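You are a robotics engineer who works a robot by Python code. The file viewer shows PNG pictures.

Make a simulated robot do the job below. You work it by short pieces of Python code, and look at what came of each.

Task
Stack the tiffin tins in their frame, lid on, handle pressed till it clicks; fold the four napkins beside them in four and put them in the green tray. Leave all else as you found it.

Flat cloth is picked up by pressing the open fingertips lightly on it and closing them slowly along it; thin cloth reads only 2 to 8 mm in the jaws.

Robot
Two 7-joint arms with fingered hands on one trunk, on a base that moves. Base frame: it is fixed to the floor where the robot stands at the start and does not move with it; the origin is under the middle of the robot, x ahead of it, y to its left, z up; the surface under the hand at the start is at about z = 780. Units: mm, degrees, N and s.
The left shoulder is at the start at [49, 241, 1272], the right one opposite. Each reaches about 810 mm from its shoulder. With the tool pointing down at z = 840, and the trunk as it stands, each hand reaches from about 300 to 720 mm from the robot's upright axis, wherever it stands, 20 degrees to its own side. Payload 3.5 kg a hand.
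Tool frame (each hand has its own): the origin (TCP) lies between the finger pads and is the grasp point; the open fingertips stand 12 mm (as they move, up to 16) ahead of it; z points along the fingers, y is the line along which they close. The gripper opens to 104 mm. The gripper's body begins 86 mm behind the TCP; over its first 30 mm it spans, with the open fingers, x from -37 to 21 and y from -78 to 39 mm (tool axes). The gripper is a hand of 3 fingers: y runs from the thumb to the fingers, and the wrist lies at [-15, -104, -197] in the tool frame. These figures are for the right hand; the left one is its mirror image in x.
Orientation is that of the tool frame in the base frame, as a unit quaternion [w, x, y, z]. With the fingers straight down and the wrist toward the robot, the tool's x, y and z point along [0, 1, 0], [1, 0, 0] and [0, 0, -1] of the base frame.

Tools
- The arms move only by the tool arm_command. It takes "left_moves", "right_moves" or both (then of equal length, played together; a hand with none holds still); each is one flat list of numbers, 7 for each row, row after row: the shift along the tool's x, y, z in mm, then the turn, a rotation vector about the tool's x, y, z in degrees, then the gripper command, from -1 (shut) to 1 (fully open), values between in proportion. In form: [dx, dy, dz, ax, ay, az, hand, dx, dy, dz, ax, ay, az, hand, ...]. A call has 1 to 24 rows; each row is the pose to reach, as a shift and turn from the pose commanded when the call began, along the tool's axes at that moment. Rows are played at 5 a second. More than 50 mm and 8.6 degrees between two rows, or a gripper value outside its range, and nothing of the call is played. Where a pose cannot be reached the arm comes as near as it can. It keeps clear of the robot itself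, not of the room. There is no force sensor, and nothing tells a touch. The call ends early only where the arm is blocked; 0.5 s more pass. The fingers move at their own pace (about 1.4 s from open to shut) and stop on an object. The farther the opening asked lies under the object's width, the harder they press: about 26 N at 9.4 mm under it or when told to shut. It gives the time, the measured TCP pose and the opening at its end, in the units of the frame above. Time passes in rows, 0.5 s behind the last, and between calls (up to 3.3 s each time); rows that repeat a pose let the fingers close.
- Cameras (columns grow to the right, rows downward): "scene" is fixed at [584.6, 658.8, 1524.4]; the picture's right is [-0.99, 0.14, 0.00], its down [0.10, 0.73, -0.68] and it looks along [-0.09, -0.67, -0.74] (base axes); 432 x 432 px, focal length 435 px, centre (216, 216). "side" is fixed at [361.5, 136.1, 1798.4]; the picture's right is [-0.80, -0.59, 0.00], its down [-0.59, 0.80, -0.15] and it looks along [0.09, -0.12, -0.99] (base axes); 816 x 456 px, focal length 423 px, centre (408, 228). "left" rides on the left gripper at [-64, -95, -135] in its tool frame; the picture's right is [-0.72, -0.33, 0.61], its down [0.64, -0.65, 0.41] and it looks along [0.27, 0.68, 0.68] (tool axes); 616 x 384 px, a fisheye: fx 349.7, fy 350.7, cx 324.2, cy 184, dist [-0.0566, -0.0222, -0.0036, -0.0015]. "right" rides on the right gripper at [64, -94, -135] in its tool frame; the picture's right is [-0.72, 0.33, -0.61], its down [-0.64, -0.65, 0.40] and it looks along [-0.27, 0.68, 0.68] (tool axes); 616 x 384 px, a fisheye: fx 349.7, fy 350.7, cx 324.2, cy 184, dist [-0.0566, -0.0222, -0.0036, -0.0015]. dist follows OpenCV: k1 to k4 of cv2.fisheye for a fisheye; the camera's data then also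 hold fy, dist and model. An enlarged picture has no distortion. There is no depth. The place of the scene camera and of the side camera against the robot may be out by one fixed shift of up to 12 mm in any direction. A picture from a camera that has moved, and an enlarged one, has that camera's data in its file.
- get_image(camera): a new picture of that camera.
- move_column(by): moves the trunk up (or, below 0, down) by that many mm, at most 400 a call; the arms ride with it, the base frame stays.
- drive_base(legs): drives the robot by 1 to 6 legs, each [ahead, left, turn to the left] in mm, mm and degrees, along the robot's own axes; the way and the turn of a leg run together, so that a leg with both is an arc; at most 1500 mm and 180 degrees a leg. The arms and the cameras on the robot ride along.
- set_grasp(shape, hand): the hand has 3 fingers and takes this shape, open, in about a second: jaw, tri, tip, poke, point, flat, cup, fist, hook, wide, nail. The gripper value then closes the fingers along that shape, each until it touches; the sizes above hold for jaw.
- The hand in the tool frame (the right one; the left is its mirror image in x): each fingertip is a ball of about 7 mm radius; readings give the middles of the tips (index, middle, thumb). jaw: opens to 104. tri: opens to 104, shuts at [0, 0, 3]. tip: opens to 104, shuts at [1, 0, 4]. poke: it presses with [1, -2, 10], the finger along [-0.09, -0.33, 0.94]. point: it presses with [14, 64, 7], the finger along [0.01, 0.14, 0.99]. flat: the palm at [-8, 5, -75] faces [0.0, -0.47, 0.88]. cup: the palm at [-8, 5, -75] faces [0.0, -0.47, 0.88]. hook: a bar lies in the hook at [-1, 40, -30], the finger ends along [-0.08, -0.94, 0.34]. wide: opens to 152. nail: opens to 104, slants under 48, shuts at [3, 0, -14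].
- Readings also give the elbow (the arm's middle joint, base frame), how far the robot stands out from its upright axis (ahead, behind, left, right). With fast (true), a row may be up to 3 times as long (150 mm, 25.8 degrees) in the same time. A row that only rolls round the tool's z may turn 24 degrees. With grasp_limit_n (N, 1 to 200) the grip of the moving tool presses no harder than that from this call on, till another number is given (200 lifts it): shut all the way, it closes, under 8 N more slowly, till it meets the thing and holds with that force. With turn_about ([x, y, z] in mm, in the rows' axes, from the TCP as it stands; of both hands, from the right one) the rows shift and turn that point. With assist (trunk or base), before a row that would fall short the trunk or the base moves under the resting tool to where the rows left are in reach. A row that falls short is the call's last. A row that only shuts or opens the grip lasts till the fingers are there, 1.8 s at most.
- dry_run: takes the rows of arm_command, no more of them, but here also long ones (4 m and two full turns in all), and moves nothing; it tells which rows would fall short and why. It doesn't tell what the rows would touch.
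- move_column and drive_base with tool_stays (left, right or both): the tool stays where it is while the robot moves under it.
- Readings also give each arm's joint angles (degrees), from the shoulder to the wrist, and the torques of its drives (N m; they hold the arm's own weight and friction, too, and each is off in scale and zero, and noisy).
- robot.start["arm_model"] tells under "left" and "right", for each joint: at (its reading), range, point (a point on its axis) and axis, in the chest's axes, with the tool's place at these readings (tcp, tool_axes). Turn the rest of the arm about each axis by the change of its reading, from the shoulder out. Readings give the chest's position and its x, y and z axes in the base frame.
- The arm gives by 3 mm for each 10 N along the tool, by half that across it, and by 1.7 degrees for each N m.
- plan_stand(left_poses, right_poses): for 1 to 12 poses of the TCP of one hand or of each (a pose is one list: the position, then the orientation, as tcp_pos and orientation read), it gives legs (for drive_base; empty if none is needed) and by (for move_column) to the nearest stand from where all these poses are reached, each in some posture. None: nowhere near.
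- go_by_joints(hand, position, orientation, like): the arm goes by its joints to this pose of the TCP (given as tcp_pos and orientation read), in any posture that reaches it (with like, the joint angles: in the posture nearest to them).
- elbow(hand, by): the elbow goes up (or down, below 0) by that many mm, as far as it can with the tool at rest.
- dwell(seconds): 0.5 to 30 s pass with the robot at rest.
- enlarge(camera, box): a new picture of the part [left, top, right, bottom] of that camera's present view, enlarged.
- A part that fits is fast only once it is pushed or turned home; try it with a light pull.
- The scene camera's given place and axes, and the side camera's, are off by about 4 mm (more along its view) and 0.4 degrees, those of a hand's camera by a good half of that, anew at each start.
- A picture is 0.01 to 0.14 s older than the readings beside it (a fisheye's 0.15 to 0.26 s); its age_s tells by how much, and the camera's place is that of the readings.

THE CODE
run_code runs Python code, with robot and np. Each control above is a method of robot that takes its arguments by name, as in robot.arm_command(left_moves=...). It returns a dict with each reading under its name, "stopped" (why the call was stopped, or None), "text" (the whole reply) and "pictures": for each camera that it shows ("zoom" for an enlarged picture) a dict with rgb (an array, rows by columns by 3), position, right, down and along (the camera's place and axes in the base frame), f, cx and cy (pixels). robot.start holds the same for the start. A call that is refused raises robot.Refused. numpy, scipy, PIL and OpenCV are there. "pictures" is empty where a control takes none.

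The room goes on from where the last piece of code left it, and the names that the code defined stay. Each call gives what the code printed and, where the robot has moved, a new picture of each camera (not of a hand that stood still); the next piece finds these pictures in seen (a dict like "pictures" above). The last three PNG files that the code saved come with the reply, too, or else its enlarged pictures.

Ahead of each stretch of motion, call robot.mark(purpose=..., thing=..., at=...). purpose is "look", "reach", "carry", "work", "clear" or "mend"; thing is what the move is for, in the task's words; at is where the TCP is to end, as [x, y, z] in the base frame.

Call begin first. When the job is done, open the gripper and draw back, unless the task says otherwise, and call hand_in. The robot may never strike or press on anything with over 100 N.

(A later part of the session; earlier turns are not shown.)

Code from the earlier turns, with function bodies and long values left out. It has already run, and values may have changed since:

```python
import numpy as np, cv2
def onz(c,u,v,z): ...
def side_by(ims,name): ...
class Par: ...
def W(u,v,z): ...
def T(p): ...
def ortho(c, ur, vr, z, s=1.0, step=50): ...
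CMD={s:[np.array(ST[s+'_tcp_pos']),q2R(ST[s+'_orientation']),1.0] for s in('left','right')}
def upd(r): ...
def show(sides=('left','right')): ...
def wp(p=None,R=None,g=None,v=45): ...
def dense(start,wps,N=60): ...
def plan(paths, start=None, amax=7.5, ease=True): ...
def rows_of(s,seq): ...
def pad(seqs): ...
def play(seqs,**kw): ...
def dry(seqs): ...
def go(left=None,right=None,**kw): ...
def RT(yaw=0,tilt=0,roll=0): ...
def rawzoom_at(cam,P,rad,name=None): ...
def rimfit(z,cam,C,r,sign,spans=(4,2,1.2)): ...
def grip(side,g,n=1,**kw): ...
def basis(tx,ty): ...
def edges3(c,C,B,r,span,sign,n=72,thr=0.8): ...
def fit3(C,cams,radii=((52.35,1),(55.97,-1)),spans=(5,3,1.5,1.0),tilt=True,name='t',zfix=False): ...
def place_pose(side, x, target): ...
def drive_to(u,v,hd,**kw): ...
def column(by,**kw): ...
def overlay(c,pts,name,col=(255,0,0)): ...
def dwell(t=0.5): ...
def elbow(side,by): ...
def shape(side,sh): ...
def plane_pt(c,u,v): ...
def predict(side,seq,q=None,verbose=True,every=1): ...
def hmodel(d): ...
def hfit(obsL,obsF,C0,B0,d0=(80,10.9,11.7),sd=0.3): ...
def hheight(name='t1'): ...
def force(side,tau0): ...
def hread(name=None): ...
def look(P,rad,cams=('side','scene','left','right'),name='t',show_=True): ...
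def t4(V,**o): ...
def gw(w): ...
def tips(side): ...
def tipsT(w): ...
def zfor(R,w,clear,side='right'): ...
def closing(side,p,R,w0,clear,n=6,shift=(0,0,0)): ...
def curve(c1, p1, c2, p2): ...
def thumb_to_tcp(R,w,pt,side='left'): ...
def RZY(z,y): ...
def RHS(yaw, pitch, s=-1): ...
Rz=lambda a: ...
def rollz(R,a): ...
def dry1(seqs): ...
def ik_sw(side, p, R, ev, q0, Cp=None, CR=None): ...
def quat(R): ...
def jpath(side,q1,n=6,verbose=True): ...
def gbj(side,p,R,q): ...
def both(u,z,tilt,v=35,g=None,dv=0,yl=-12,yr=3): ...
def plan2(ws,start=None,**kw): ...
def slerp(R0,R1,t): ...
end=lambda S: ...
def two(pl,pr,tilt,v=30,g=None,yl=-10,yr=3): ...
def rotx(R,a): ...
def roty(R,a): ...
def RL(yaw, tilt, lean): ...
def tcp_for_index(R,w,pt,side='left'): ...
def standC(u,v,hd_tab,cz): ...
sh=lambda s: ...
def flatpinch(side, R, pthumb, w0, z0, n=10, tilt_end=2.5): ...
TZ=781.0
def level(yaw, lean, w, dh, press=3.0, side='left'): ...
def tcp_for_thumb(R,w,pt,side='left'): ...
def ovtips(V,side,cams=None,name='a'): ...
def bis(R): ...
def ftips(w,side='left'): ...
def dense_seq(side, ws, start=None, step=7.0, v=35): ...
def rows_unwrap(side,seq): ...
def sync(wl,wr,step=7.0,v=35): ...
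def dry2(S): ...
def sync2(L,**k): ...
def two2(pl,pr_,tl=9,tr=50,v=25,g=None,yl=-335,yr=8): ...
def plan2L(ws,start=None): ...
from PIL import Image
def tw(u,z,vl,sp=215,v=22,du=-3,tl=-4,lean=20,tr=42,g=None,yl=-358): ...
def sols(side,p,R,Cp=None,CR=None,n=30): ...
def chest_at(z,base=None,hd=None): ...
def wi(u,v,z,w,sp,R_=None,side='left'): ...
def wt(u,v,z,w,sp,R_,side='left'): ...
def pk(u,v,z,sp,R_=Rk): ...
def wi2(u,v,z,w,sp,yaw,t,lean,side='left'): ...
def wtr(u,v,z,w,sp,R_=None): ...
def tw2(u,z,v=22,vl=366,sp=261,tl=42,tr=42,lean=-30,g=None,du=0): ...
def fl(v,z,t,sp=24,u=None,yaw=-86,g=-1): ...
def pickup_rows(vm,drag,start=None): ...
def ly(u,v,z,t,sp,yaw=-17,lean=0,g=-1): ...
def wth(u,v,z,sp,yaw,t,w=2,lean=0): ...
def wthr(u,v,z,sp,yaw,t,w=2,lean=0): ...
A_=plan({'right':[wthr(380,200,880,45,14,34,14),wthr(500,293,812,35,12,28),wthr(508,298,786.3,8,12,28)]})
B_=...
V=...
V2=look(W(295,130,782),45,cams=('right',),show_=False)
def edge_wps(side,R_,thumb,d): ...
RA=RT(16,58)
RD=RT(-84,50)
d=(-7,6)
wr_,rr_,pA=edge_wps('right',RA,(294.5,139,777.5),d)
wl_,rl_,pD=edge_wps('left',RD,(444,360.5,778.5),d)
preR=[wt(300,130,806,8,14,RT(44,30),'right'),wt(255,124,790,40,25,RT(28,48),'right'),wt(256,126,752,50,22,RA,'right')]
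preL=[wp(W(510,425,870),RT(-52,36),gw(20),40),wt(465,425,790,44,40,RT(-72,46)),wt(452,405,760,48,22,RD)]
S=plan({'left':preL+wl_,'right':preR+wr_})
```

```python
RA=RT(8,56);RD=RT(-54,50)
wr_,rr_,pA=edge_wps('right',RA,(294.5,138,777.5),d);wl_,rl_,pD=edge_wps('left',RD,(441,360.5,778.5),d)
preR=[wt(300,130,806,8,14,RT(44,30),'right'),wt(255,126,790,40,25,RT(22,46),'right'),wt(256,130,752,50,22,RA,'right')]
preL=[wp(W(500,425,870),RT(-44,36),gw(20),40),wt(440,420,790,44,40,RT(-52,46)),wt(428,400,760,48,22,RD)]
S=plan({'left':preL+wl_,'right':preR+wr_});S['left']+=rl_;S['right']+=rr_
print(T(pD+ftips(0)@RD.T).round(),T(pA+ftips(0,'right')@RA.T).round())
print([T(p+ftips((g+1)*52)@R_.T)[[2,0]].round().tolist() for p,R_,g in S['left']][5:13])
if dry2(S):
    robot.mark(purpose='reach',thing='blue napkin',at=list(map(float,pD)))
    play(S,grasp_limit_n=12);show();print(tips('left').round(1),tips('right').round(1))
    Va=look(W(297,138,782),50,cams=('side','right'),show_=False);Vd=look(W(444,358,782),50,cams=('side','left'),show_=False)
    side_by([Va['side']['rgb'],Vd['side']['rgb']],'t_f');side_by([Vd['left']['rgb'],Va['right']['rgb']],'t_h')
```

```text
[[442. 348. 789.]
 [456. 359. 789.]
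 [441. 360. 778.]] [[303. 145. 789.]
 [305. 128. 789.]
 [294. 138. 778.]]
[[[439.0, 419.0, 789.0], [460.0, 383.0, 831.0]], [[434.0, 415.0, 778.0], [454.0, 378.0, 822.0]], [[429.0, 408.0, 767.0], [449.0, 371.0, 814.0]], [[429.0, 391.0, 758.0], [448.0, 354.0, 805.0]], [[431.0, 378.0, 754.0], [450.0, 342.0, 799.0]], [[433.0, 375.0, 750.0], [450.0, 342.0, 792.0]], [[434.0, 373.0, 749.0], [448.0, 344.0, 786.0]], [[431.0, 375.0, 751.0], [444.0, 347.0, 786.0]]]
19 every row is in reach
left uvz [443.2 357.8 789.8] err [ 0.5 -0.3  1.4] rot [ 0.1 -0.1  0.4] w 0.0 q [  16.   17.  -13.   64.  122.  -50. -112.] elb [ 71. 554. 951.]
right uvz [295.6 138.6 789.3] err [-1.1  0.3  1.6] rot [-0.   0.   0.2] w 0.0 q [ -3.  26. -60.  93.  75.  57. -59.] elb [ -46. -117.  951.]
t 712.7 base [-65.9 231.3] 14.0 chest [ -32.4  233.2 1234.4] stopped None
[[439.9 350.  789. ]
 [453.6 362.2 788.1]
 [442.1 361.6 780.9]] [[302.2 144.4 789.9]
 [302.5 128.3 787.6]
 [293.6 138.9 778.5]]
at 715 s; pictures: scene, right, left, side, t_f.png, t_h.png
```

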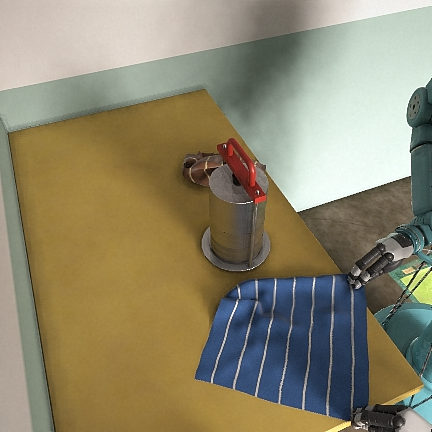

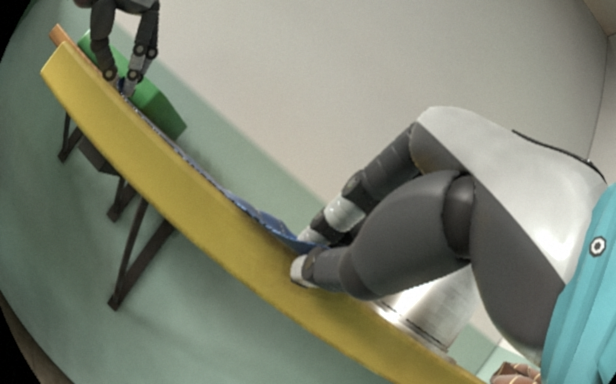

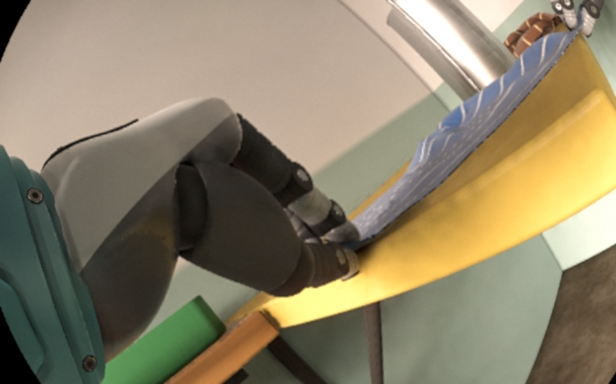

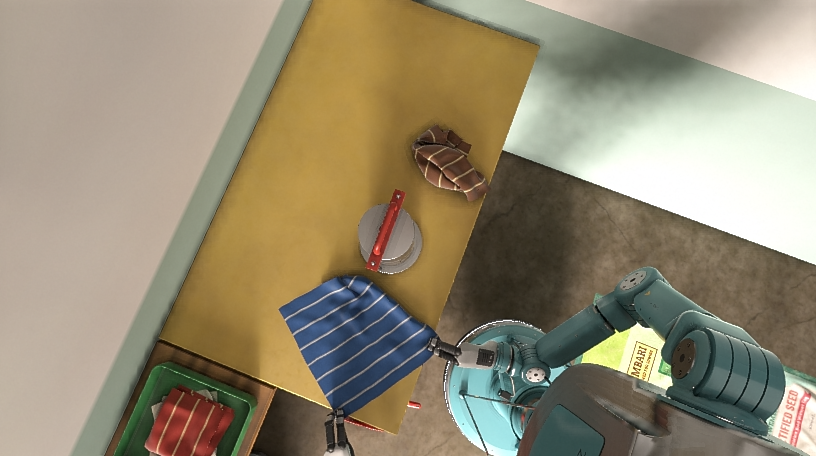

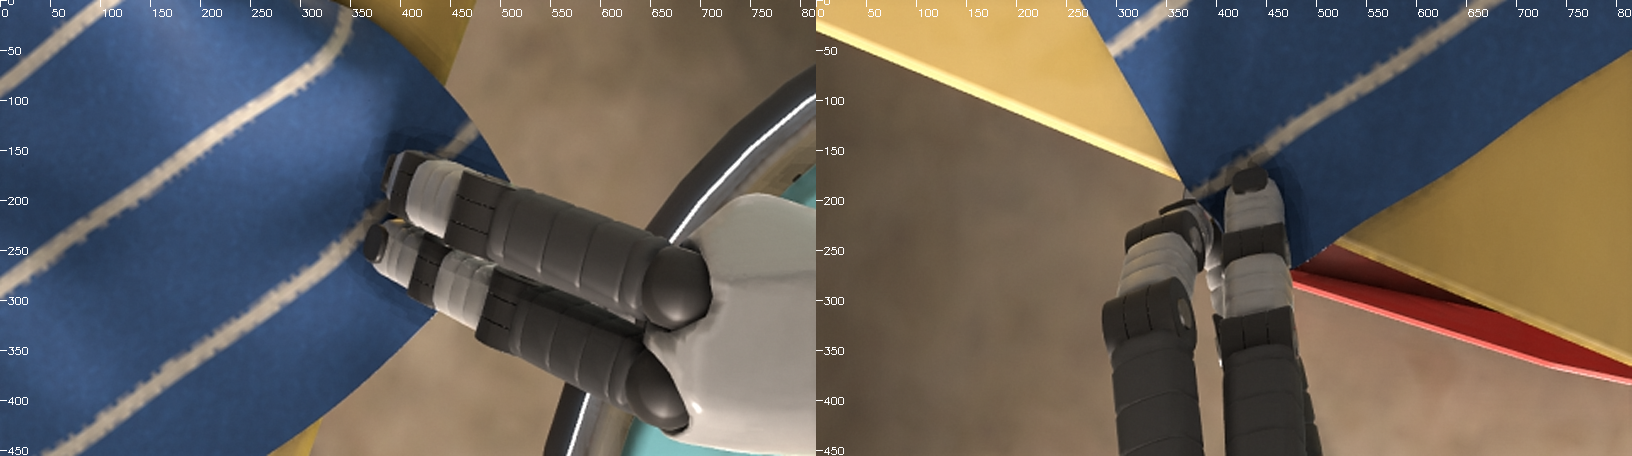

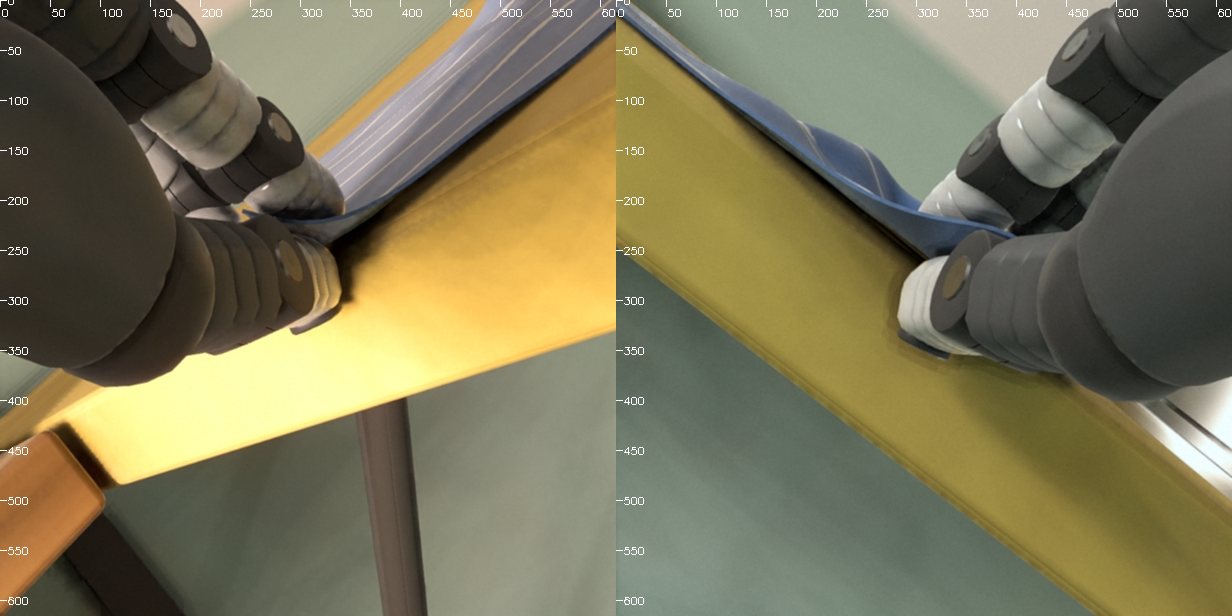

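```python
def tw2(u,z,v=22,vl=364,sp=262,tl=42,tr=42,lean=-18,g=None,du=0): return wp(W(u,vl,z),RL(-6,tl,lean),g,v),wp(W(u+du,vl-sp,z),RT(8,tr),g,v)
ws=[(wp(W(438,359,812),RT(-52,49),None,12),wp(W(297,138,812),RT(8,54),None,12)),
    (wp(W(392,364,872),RL(-28,45,-8),None,26),wp(W(316,114,872),RT(8,47),None,26)),
    tw2(330,935,26,sp=261)]
S=plan2(ws)
print([round(np.linalg.norm(a[0]-b[0])) for a,b in zip(S['left'],S['right'])])
if dry2(S):
    robot.mark(purpose='work',thing='blue napkin',at=list(map(float,W(330,364,1073))))
    play(S);column(140);show()
    V=look(W(335,235,930),250)
```

```text
[264, 263, 261, 260, 261, 261, 260, 260, 260, 261]
10 every row is in reach
left uvz [ 330.3  363.5 1075.2] err [0. 0. 0.] rot [0. 0. 0.] w 0.0 q [ 11.  55. -59. 132. 132.  46. -79.] elb [  16.  707. 1186.]
right uvz [ 329.8  103.  1074.7] err [0. 0. 0.] rot [0. 0. 0.] w 0.0 q [  10.   42.  -58.  133.  135.   62. -105.] elb [   2. -193. 1138.]
t 720.4 base [-65.9 231.3] 14.0 chest [ -58.3  233.3 1373.8] stopped None
views ['side', 'scene', 'left', 'right']
at 722 s; pictures: scene, right, left, side, t_f.png, t_h.png
```

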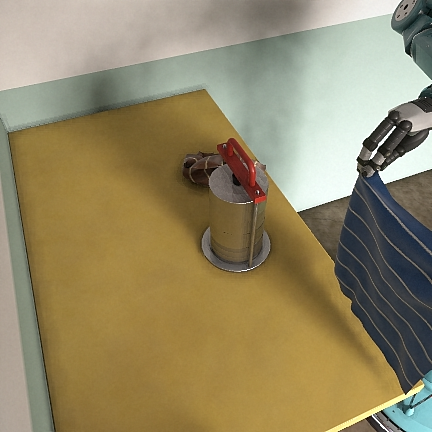

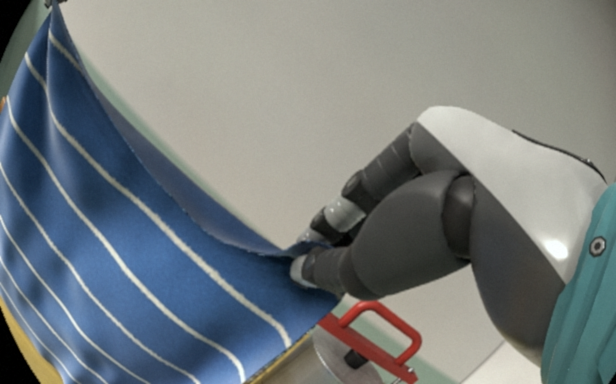

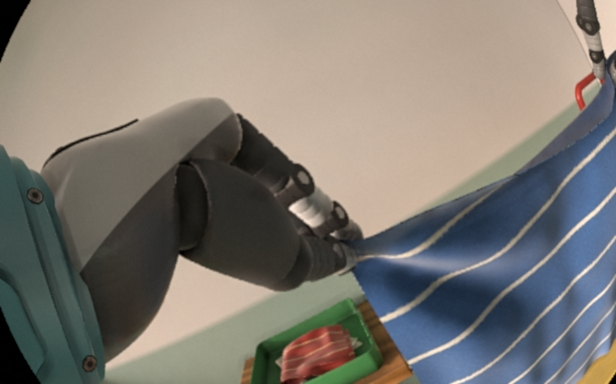

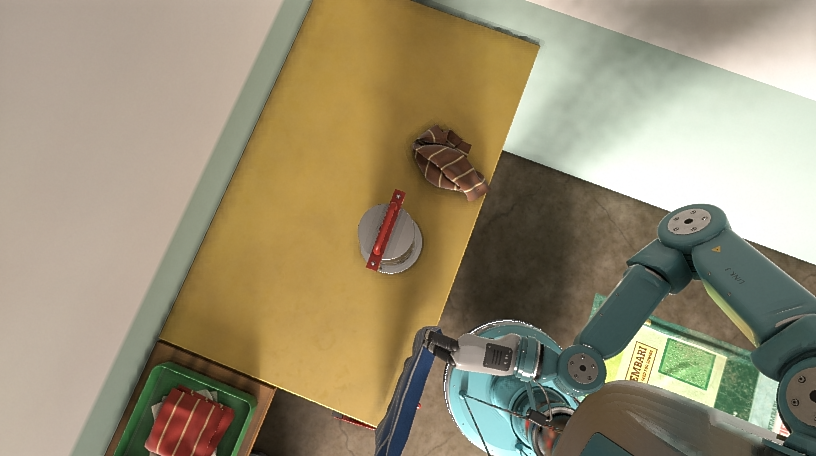

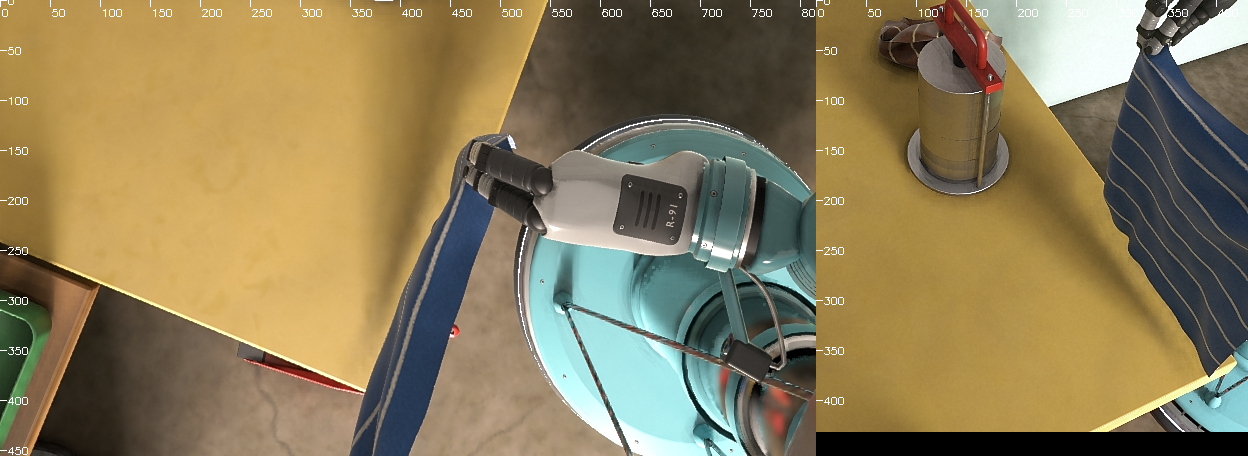

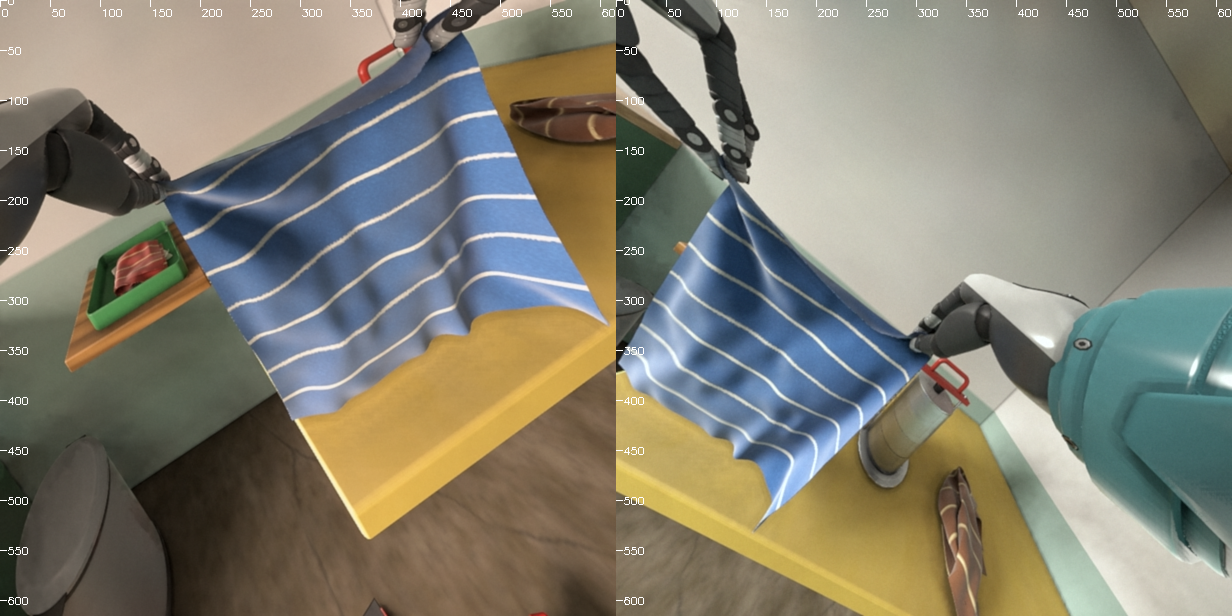

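```python
def tw2(u,z,v=22,vl=365,sp=265,tl=42,tr=42,lean=-18,g=None,du=0,lr=10,yr=6): return wp(W(u,vl,z),RL(-6,tl,lean),g,v),wp(W(u+du,vl-sp,z),RL(yr,tr,lr),g,v)
ws=[tw2(285,1074,18),tw2(274,1062,14),tw2(276,1034,16),tw2(341,1011),tw2(385,983),tw2(425,934)]
S=plan2(ws)
print([round(p[4]) for p in predict('right',plan2(ws+[tw2(500,874,vl=368)])['right'],verbose=False)])
if dry2(S):
    play(S);show()
    V=look(W(370,235,800),220)
    Image.fromarray(np.concatenate([ortho(V['side'],(260,520),(50,430),TZ,1.6,20),ortho(V['scene'],(260,520),(50,430),TZ,1.6,20)],1)).save('o.png')
```

```text
[179, 190, 202, 207, 204, 199, 186, 170, 155, 141, 130, 121, 114, 105, 99, 93, 88, 82, 77, 75]
15 every row is in reach
left uvz [424.9 364.7 934.2] err [-0.1 -0.3  0.2] rot [-0.3  0.1  0.1] w 0.0 q [ 17.  36. -58.  87. 101.  28. -46.] elb [  50.  629. 1127.]
right uvz [424.4  99.7 934.5] err [-0.6 -0.3  0.5] rot [-0.1  0.   0.4] w 0.0 q [ 15.  31. -55.  89. 111.  31. -66.] elb [  33. -145. 1114.]
t 725.1 base [-65.9 231.3] 14.0 chest [ -58.5  233.4 1373.9] stopped None
views ['side', 'scene', 'left', 'right']
at 726 s; pictures: scene, right, left, side, t_f.png, t_h.png, o.png
```

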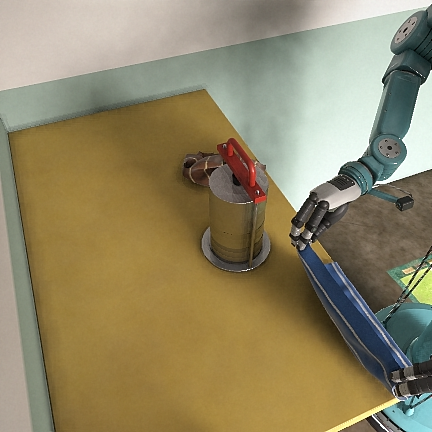

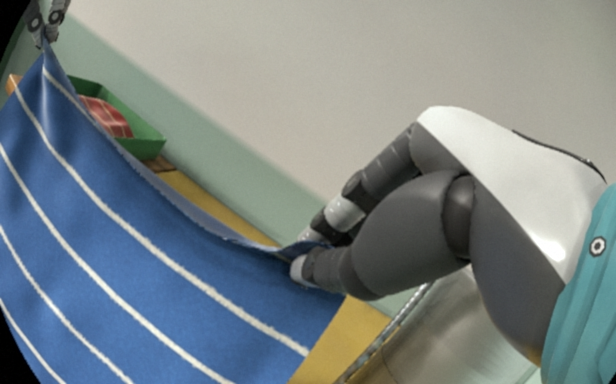

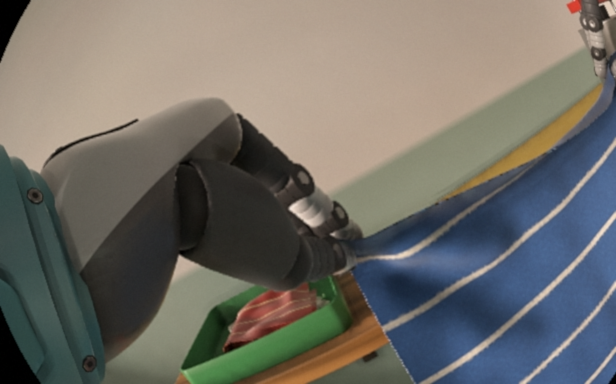

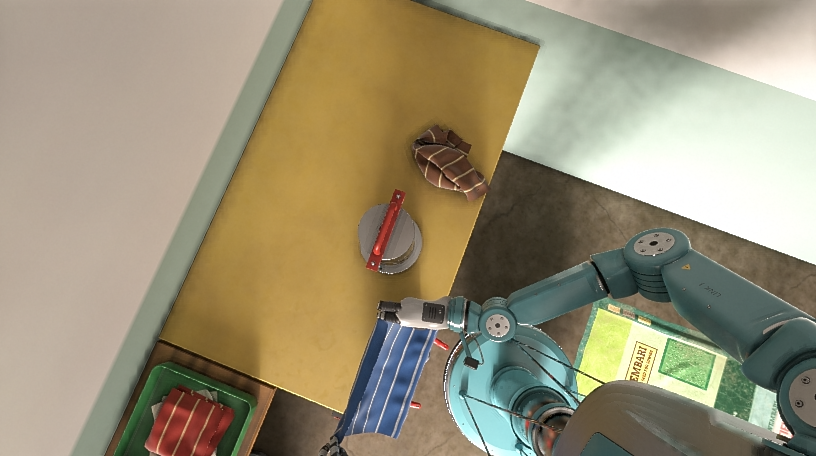

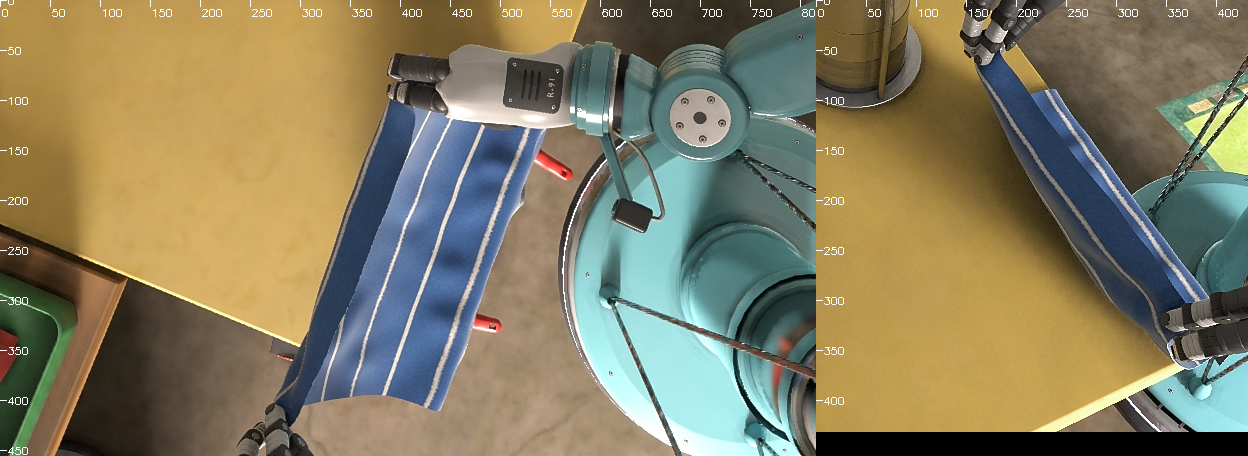

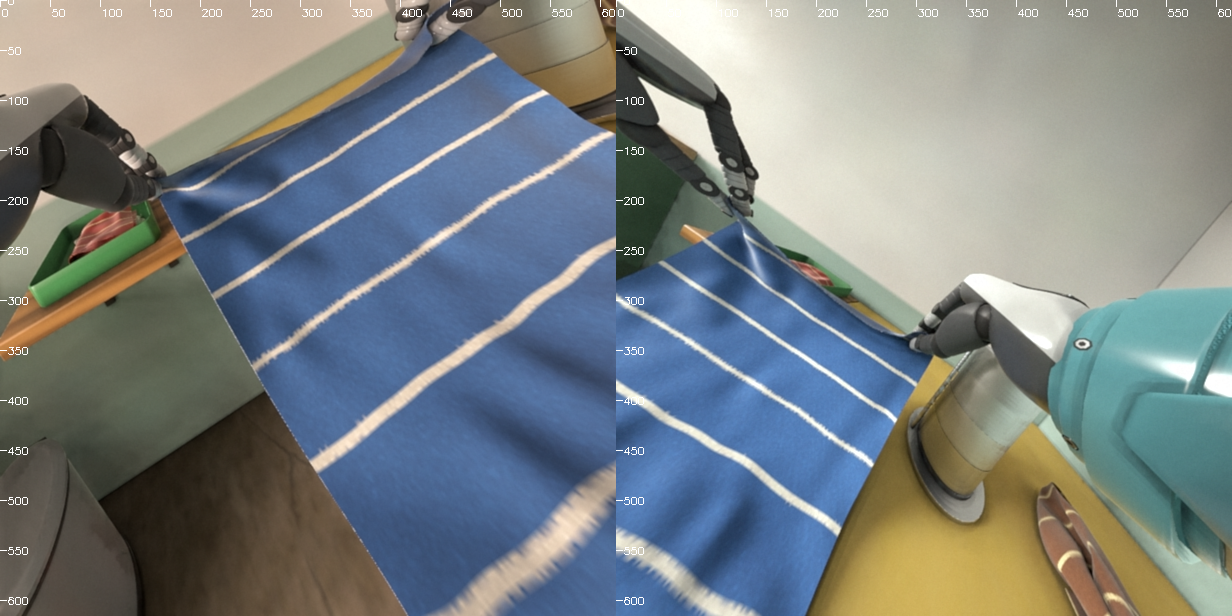

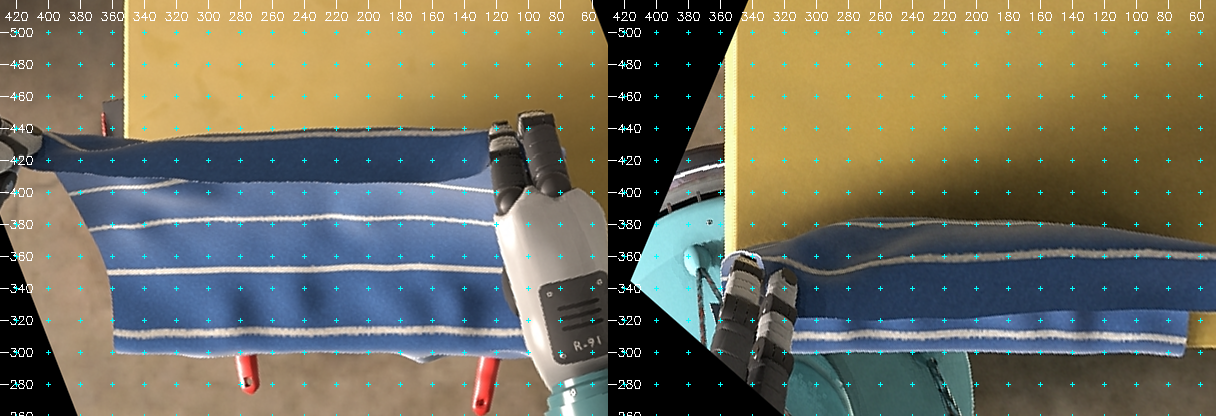

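```python
S=plan2([tw2(465,895,20,vl=376,lr=5),tw2(502,873,14,vl=381,lr=3)])
print([round(p[4]) for p in predict('right',S['right'],verbose=False)])
if dry2(S):
    play(S);show()
    V=look(W(380,235,790),220,cams=('side','scene'),show_=False)
    Image.fromarray(np.concatenate([ortho(V['side'],(260,520),(50,430),TZ,1.6,20),ortho(V['scene'],(260,520),(50,430),TZ,1.6,20)],1)).save('o.png')
```

```text
[100, 97, 96, 95, 95, 93, 93]
7 every row is in reach
left uvz [502.4 379.7 873.8] err [ 0.4 -1.3  0.8] rot [-0.4  0.1 -0.1] w 0.0 q [ 34.  22. -72.  47.  71.  32.  -2.] elb [ 127.  561. 1132.]
right uvz [501.2 115.5 873.1] err [-0.8 -0.5  0.1] rot [-0.1 -0.   0. ] w 0.0 q [ 28.  12. -59.  51.  91.  32. -46.] elb [ 101.  -51. 1110.]
t 727.5 base [-65.9 231.3] 14.0 chest [ -58.7  233.2 1373.9] stopped None
at 728 s; pictures: scene, right, left, side, o.png
```

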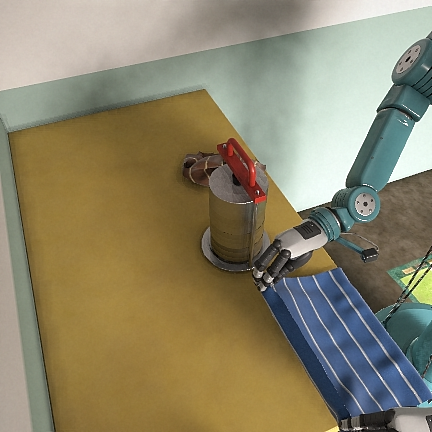

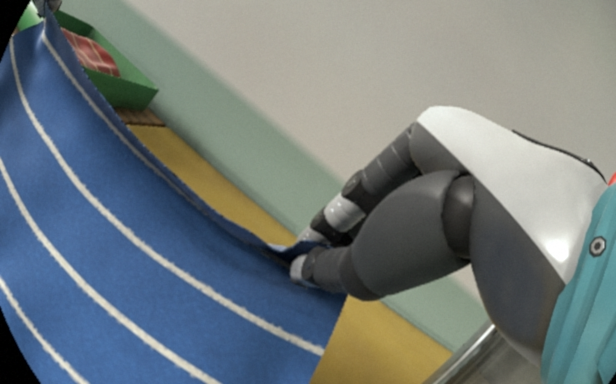

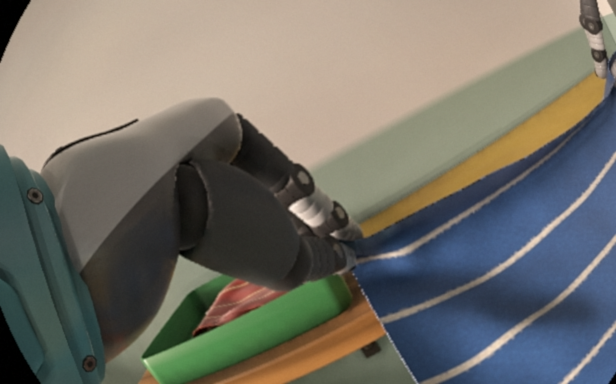

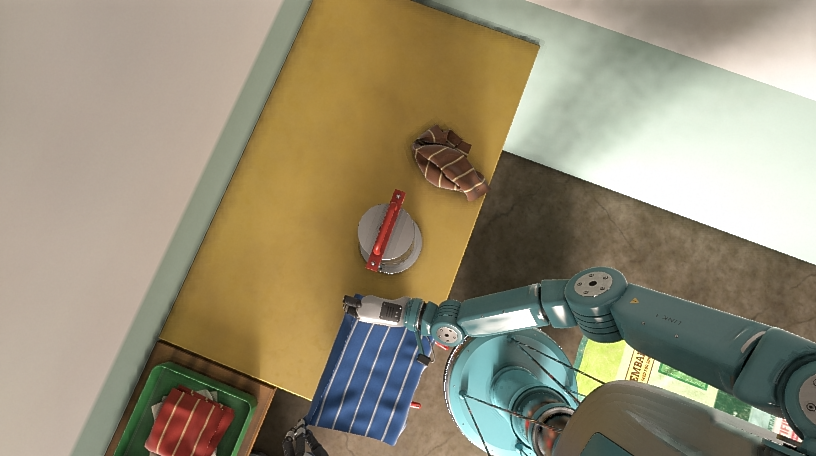

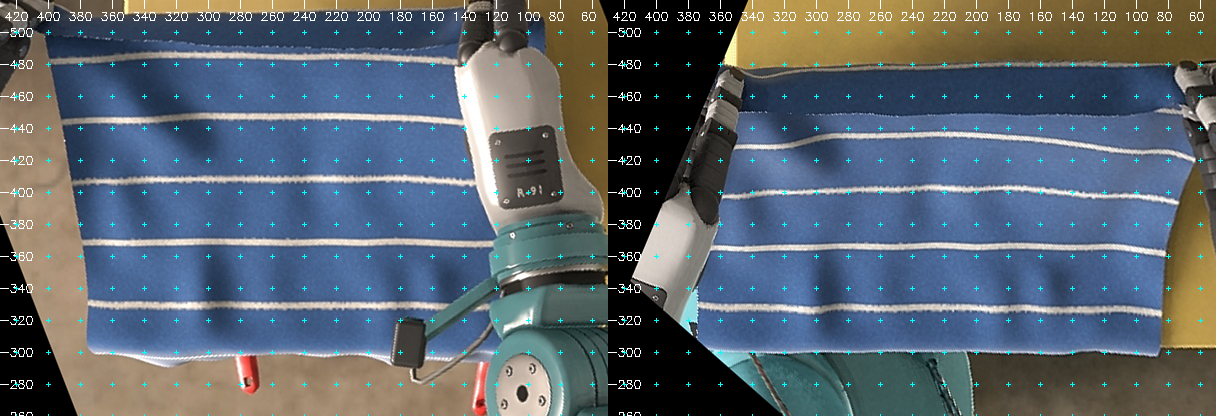

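```python
show()
```

```text
left uvz [502.4 379.7 873.8] err [ 0.4 -1.3  0.8] rot [-0.4  0.1 -0.1] w 0.0 q [ 34.  22. -72.  47.  71.  32.  -2.] elb [ 127.  561. 1132.]
right uvz [501.2 115.5 873.1] err [-0.8 -0.5  0.1] rot [-0.1 -0.   0. ] w 0.0 q [ 28.  12. -59.  51.  91.  32. -46.] elb [ 101.  -51. 1110.]
t 727.5 base [-65.9 231.3] 14.0 chest [ -58.7  233.2 1373.9] stopped None
at 728 s; pictures: none, as the robot has not moved
```

```python
r=look(W(400,240,800),260)
print(type(r))
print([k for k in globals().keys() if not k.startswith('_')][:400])
```

```text
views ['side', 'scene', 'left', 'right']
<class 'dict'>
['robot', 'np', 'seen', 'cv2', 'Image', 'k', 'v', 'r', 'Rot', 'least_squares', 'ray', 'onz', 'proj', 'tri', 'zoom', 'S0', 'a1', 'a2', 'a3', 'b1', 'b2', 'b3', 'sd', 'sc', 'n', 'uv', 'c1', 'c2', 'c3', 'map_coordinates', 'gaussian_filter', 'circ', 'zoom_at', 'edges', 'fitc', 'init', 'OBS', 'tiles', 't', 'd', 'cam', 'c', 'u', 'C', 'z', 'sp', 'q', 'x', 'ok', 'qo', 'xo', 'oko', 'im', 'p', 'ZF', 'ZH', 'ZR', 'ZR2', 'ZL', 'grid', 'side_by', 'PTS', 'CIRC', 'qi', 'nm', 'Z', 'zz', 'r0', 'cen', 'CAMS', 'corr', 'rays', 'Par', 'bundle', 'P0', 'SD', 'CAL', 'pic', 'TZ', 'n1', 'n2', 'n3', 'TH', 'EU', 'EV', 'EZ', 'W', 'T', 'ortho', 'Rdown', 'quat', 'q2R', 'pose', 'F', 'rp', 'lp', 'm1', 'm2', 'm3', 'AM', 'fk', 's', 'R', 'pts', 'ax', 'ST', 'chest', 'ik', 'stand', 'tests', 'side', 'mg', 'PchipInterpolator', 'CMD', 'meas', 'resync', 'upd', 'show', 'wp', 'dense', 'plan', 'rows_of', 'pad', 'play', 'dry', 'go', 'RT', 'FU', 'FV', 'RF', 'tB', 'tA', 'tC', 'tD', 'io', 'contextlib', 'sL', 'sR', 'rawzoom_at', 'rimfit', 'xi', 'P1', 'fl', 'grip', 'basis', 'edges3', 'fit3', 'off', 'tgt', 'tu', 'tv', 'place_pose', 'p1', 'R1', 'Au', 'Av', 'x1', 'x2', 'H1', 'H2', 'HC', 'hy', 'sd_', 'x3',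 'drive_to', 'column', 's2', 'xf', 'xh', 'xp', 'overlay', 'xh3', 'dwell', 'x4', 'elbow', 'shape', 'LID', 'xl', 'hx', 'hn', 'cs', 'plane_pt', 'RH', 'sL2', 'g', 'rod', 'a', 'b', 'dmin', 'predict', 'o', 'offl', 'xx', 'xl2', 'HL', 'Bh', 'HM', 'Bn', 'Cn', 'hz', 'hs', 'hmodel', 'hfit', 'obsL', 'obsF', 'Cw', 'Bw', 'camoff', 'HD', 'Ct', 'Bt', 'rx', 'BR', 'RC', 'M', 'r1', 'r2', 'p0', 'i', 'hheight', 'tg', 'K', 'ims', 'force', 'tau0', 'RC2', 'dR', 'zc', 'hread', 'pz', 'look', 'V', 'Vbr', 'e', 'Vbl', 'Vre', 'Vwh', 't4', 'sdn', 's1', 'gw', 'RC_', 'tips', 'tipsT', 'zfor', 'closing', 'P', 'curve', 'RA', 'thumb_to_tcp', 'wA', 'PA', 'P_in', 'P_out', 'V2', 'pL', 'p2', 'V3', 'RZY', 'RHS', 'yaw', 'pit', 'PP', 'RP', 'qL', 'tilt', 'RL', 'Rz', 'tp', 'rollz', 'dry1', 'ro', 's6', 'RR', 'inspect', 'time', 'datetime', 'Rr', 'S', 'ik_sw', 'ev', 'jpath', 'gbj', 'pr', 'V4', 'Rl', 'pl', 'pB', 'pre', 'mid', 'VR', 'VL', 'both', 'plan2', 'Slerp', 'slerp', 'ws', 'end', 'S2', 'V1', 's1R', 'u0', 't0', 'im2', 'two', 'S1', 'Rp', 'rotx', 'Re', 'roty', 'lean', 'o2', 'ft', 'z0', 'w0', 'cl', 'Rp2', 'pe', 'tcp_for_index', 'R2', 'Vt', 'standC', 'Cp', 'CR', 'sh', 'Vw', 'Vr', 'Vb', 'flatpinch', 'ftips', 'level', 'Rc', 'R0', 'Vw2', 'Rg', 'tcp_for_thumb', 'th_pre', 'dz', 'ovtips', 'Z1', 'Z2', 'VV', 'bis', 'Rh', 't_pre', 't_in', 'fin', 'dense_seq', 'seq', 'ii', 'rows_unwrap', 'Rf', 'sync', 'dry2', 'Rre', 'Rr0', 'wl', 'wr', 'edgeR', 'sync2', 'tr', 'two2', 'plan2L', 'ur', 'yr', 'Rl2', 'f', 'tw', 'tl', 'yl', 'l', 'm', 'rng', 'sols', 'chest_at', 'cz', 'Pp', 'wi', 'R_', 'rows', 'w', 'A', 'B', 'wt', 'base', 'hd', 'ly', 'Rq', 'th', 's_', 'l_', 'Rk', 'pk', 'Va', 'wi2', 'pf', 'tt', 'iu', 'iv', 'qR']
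at 728 s; pictures: t_f.png, t_h.png
```

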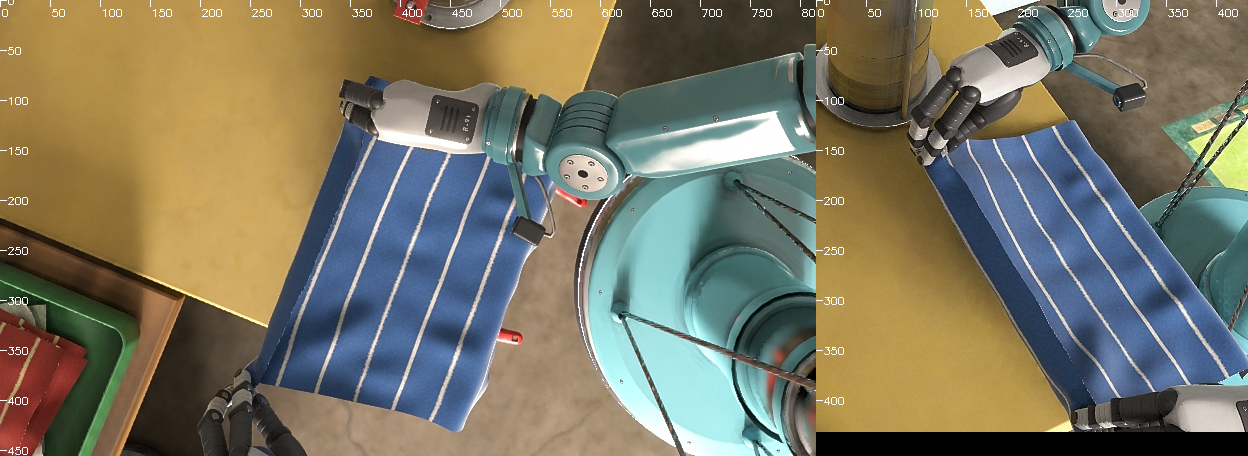

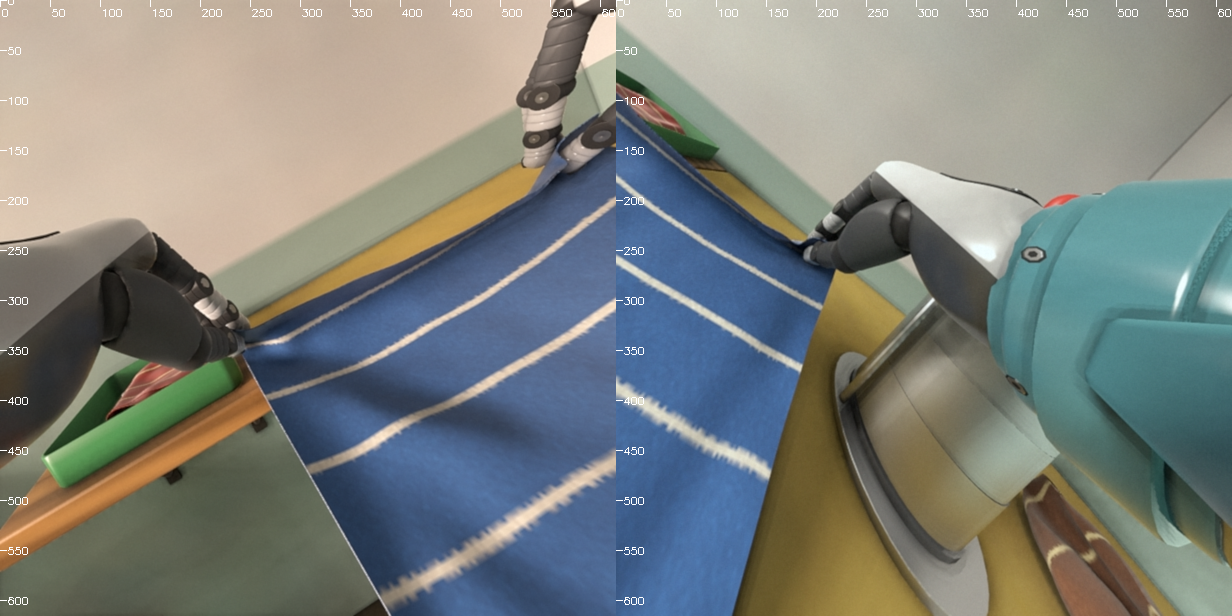

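```python
def orth(ur=(230,600),vr=(30,450),z=782,name='o',s=1.6,V=None):
    if V is None: V=look(W(np.mean(ur),np.mean(vr),z),0.6*max(ur[1]-ur[0],vr[1]-vr[0]),('side','scene'),show_=False)
    ims=[ortho(V[k],ur,vr,z,s) for k in('side','scene')]
    Image.fromarray(np.hstack(ims)).save(name+'.png');return V
V=orth()
print(tips('left').round(),tips('right').round())
```

```text
[[504. 371. 874.]
 [509. 388. 868.]
 [501. 380. 868.]] [[507. 121. 873.]
 [507. 105. 869.]
 [496. 114. 863.]]
at 728 s; pictures: o.png
```

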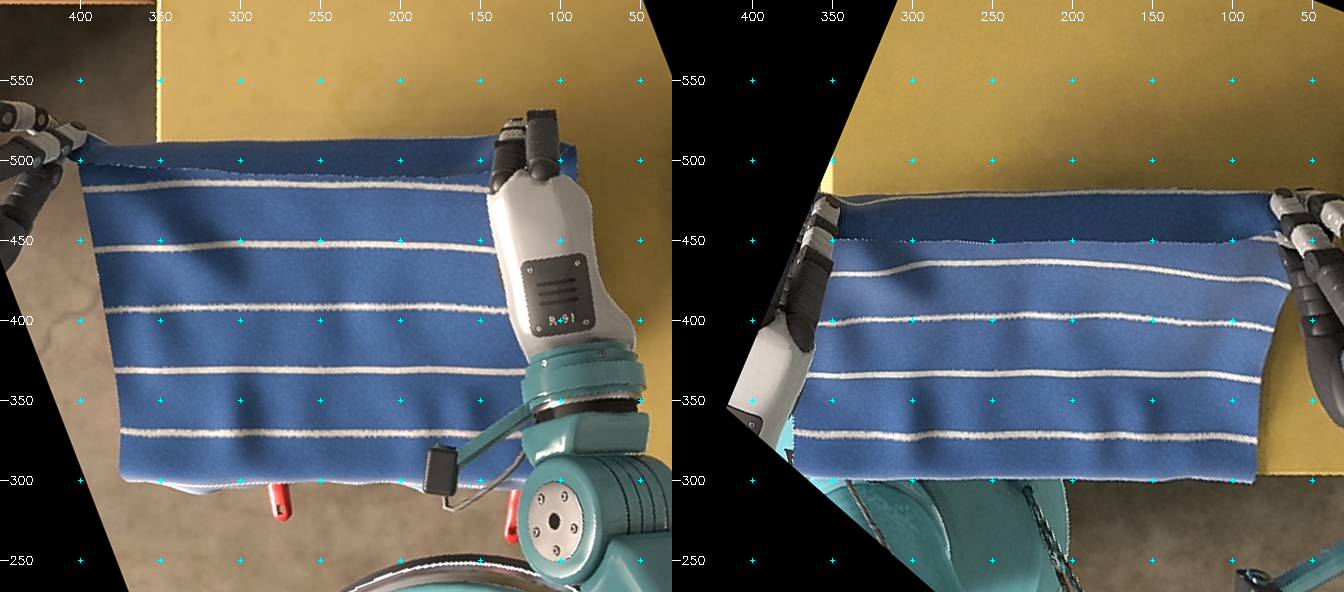

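```python
print(T(CMD['left'][0]).round(1),T(CMD['right'][0]).round(1))
for u,z in[(515,873),(524,873),(528,876)]:
    S=plan2([tw2(u,z,10,vl=380)])
    print(u,z);dry2(S)
    predict('left',S['left'][-1:]);predict('right',S['right'][-1:])
```

```text
[502. 381. 873.] [502. 116. 873.]
515 873
2 every row is in reach
l 0 [515. 380. 873.] e 0.0 mg 39 elb [ 138.  548. 1136.] wr [324. 476. 939.] frame 368 [ 36.  20. -74.  41.  69.  33.   3.]
r 0 [515. 115. 873.] e 0.0 mg 36 elb [ 125.  -54. 1126.] wr [315.  45. 945.] frame 81 [ 34.  13. -68.  43.  83.  31. -23.]
524 873
4 every row is in reach
l 0 [524. 380. 873.] e 0.0 mg 35 elb [ 146.  537. 1138.] wr [333. 476. 939.] frame 369 [ 38.  18. -76.  37.  68.  34.   7.]
r 0 [524. 115. 873.] e 0.0 mg 35 elb [ 134.  -45. 1130.] wr [324.  45. 945.] frame 78 [ 36.  12. -70.  39.  81.  31. -19.]
528 876
4 every row is in reach
l 0 [528. 380. 876.] e 0.0 mg 34 elb [ 149.  536. 1140.] wr [337. 476. 942.] frame 370 [ 38.  18. -76.  36.  68.  33.   7.]
r 0 [528. 115. 876.] e 0.0 mg 34 elb [ 136.  -44. 1132.] wr [328.  45. 948.] frame 77 [ 37.  11. -70.  38.  81.  30. -19.]
at 728 s; pictures: scene, side
```

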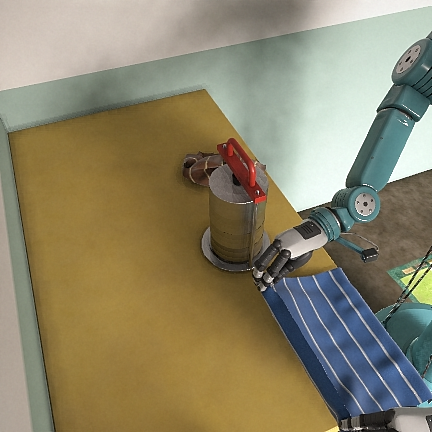

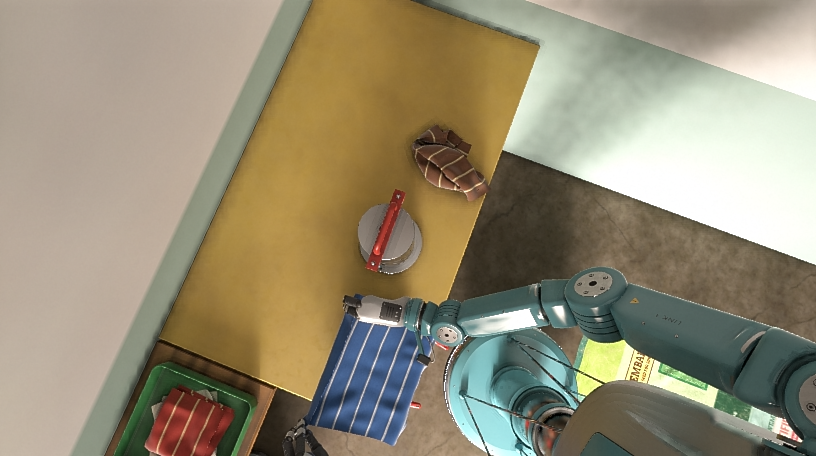

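```python
robot.mark(purpose='work',thing='blue napkin',at=W(521,380,873).tolist())
S=plan2([tw2(521,873,7,vl=380)])
play(S);show();V=orth()
```

```text
left uvz [520.9 379.2 873.5] err [-0.1 -0.8  0.5] rot [-0.3  0.2  0. ] w 0.0 q [ 37.  19. -75.  39.  68.  33.   6.] elb [ 143.  541. 1137.]
right uvz [520.5 114.5 874.1] err [-0.5 -0.5  1.1] rot [-0.2 -0.1  0.1] w 0.0 q [ 35.  12. -68.  41.  80.  30. -21.] elb [ 130.  -50. 1127.]
t 729.3 base [-65.9 231.3] 14.0 chest [ -58.6  233.3 1373.9] stopped None
at 730 s; pictures: scene, right, left, side, o.png
```

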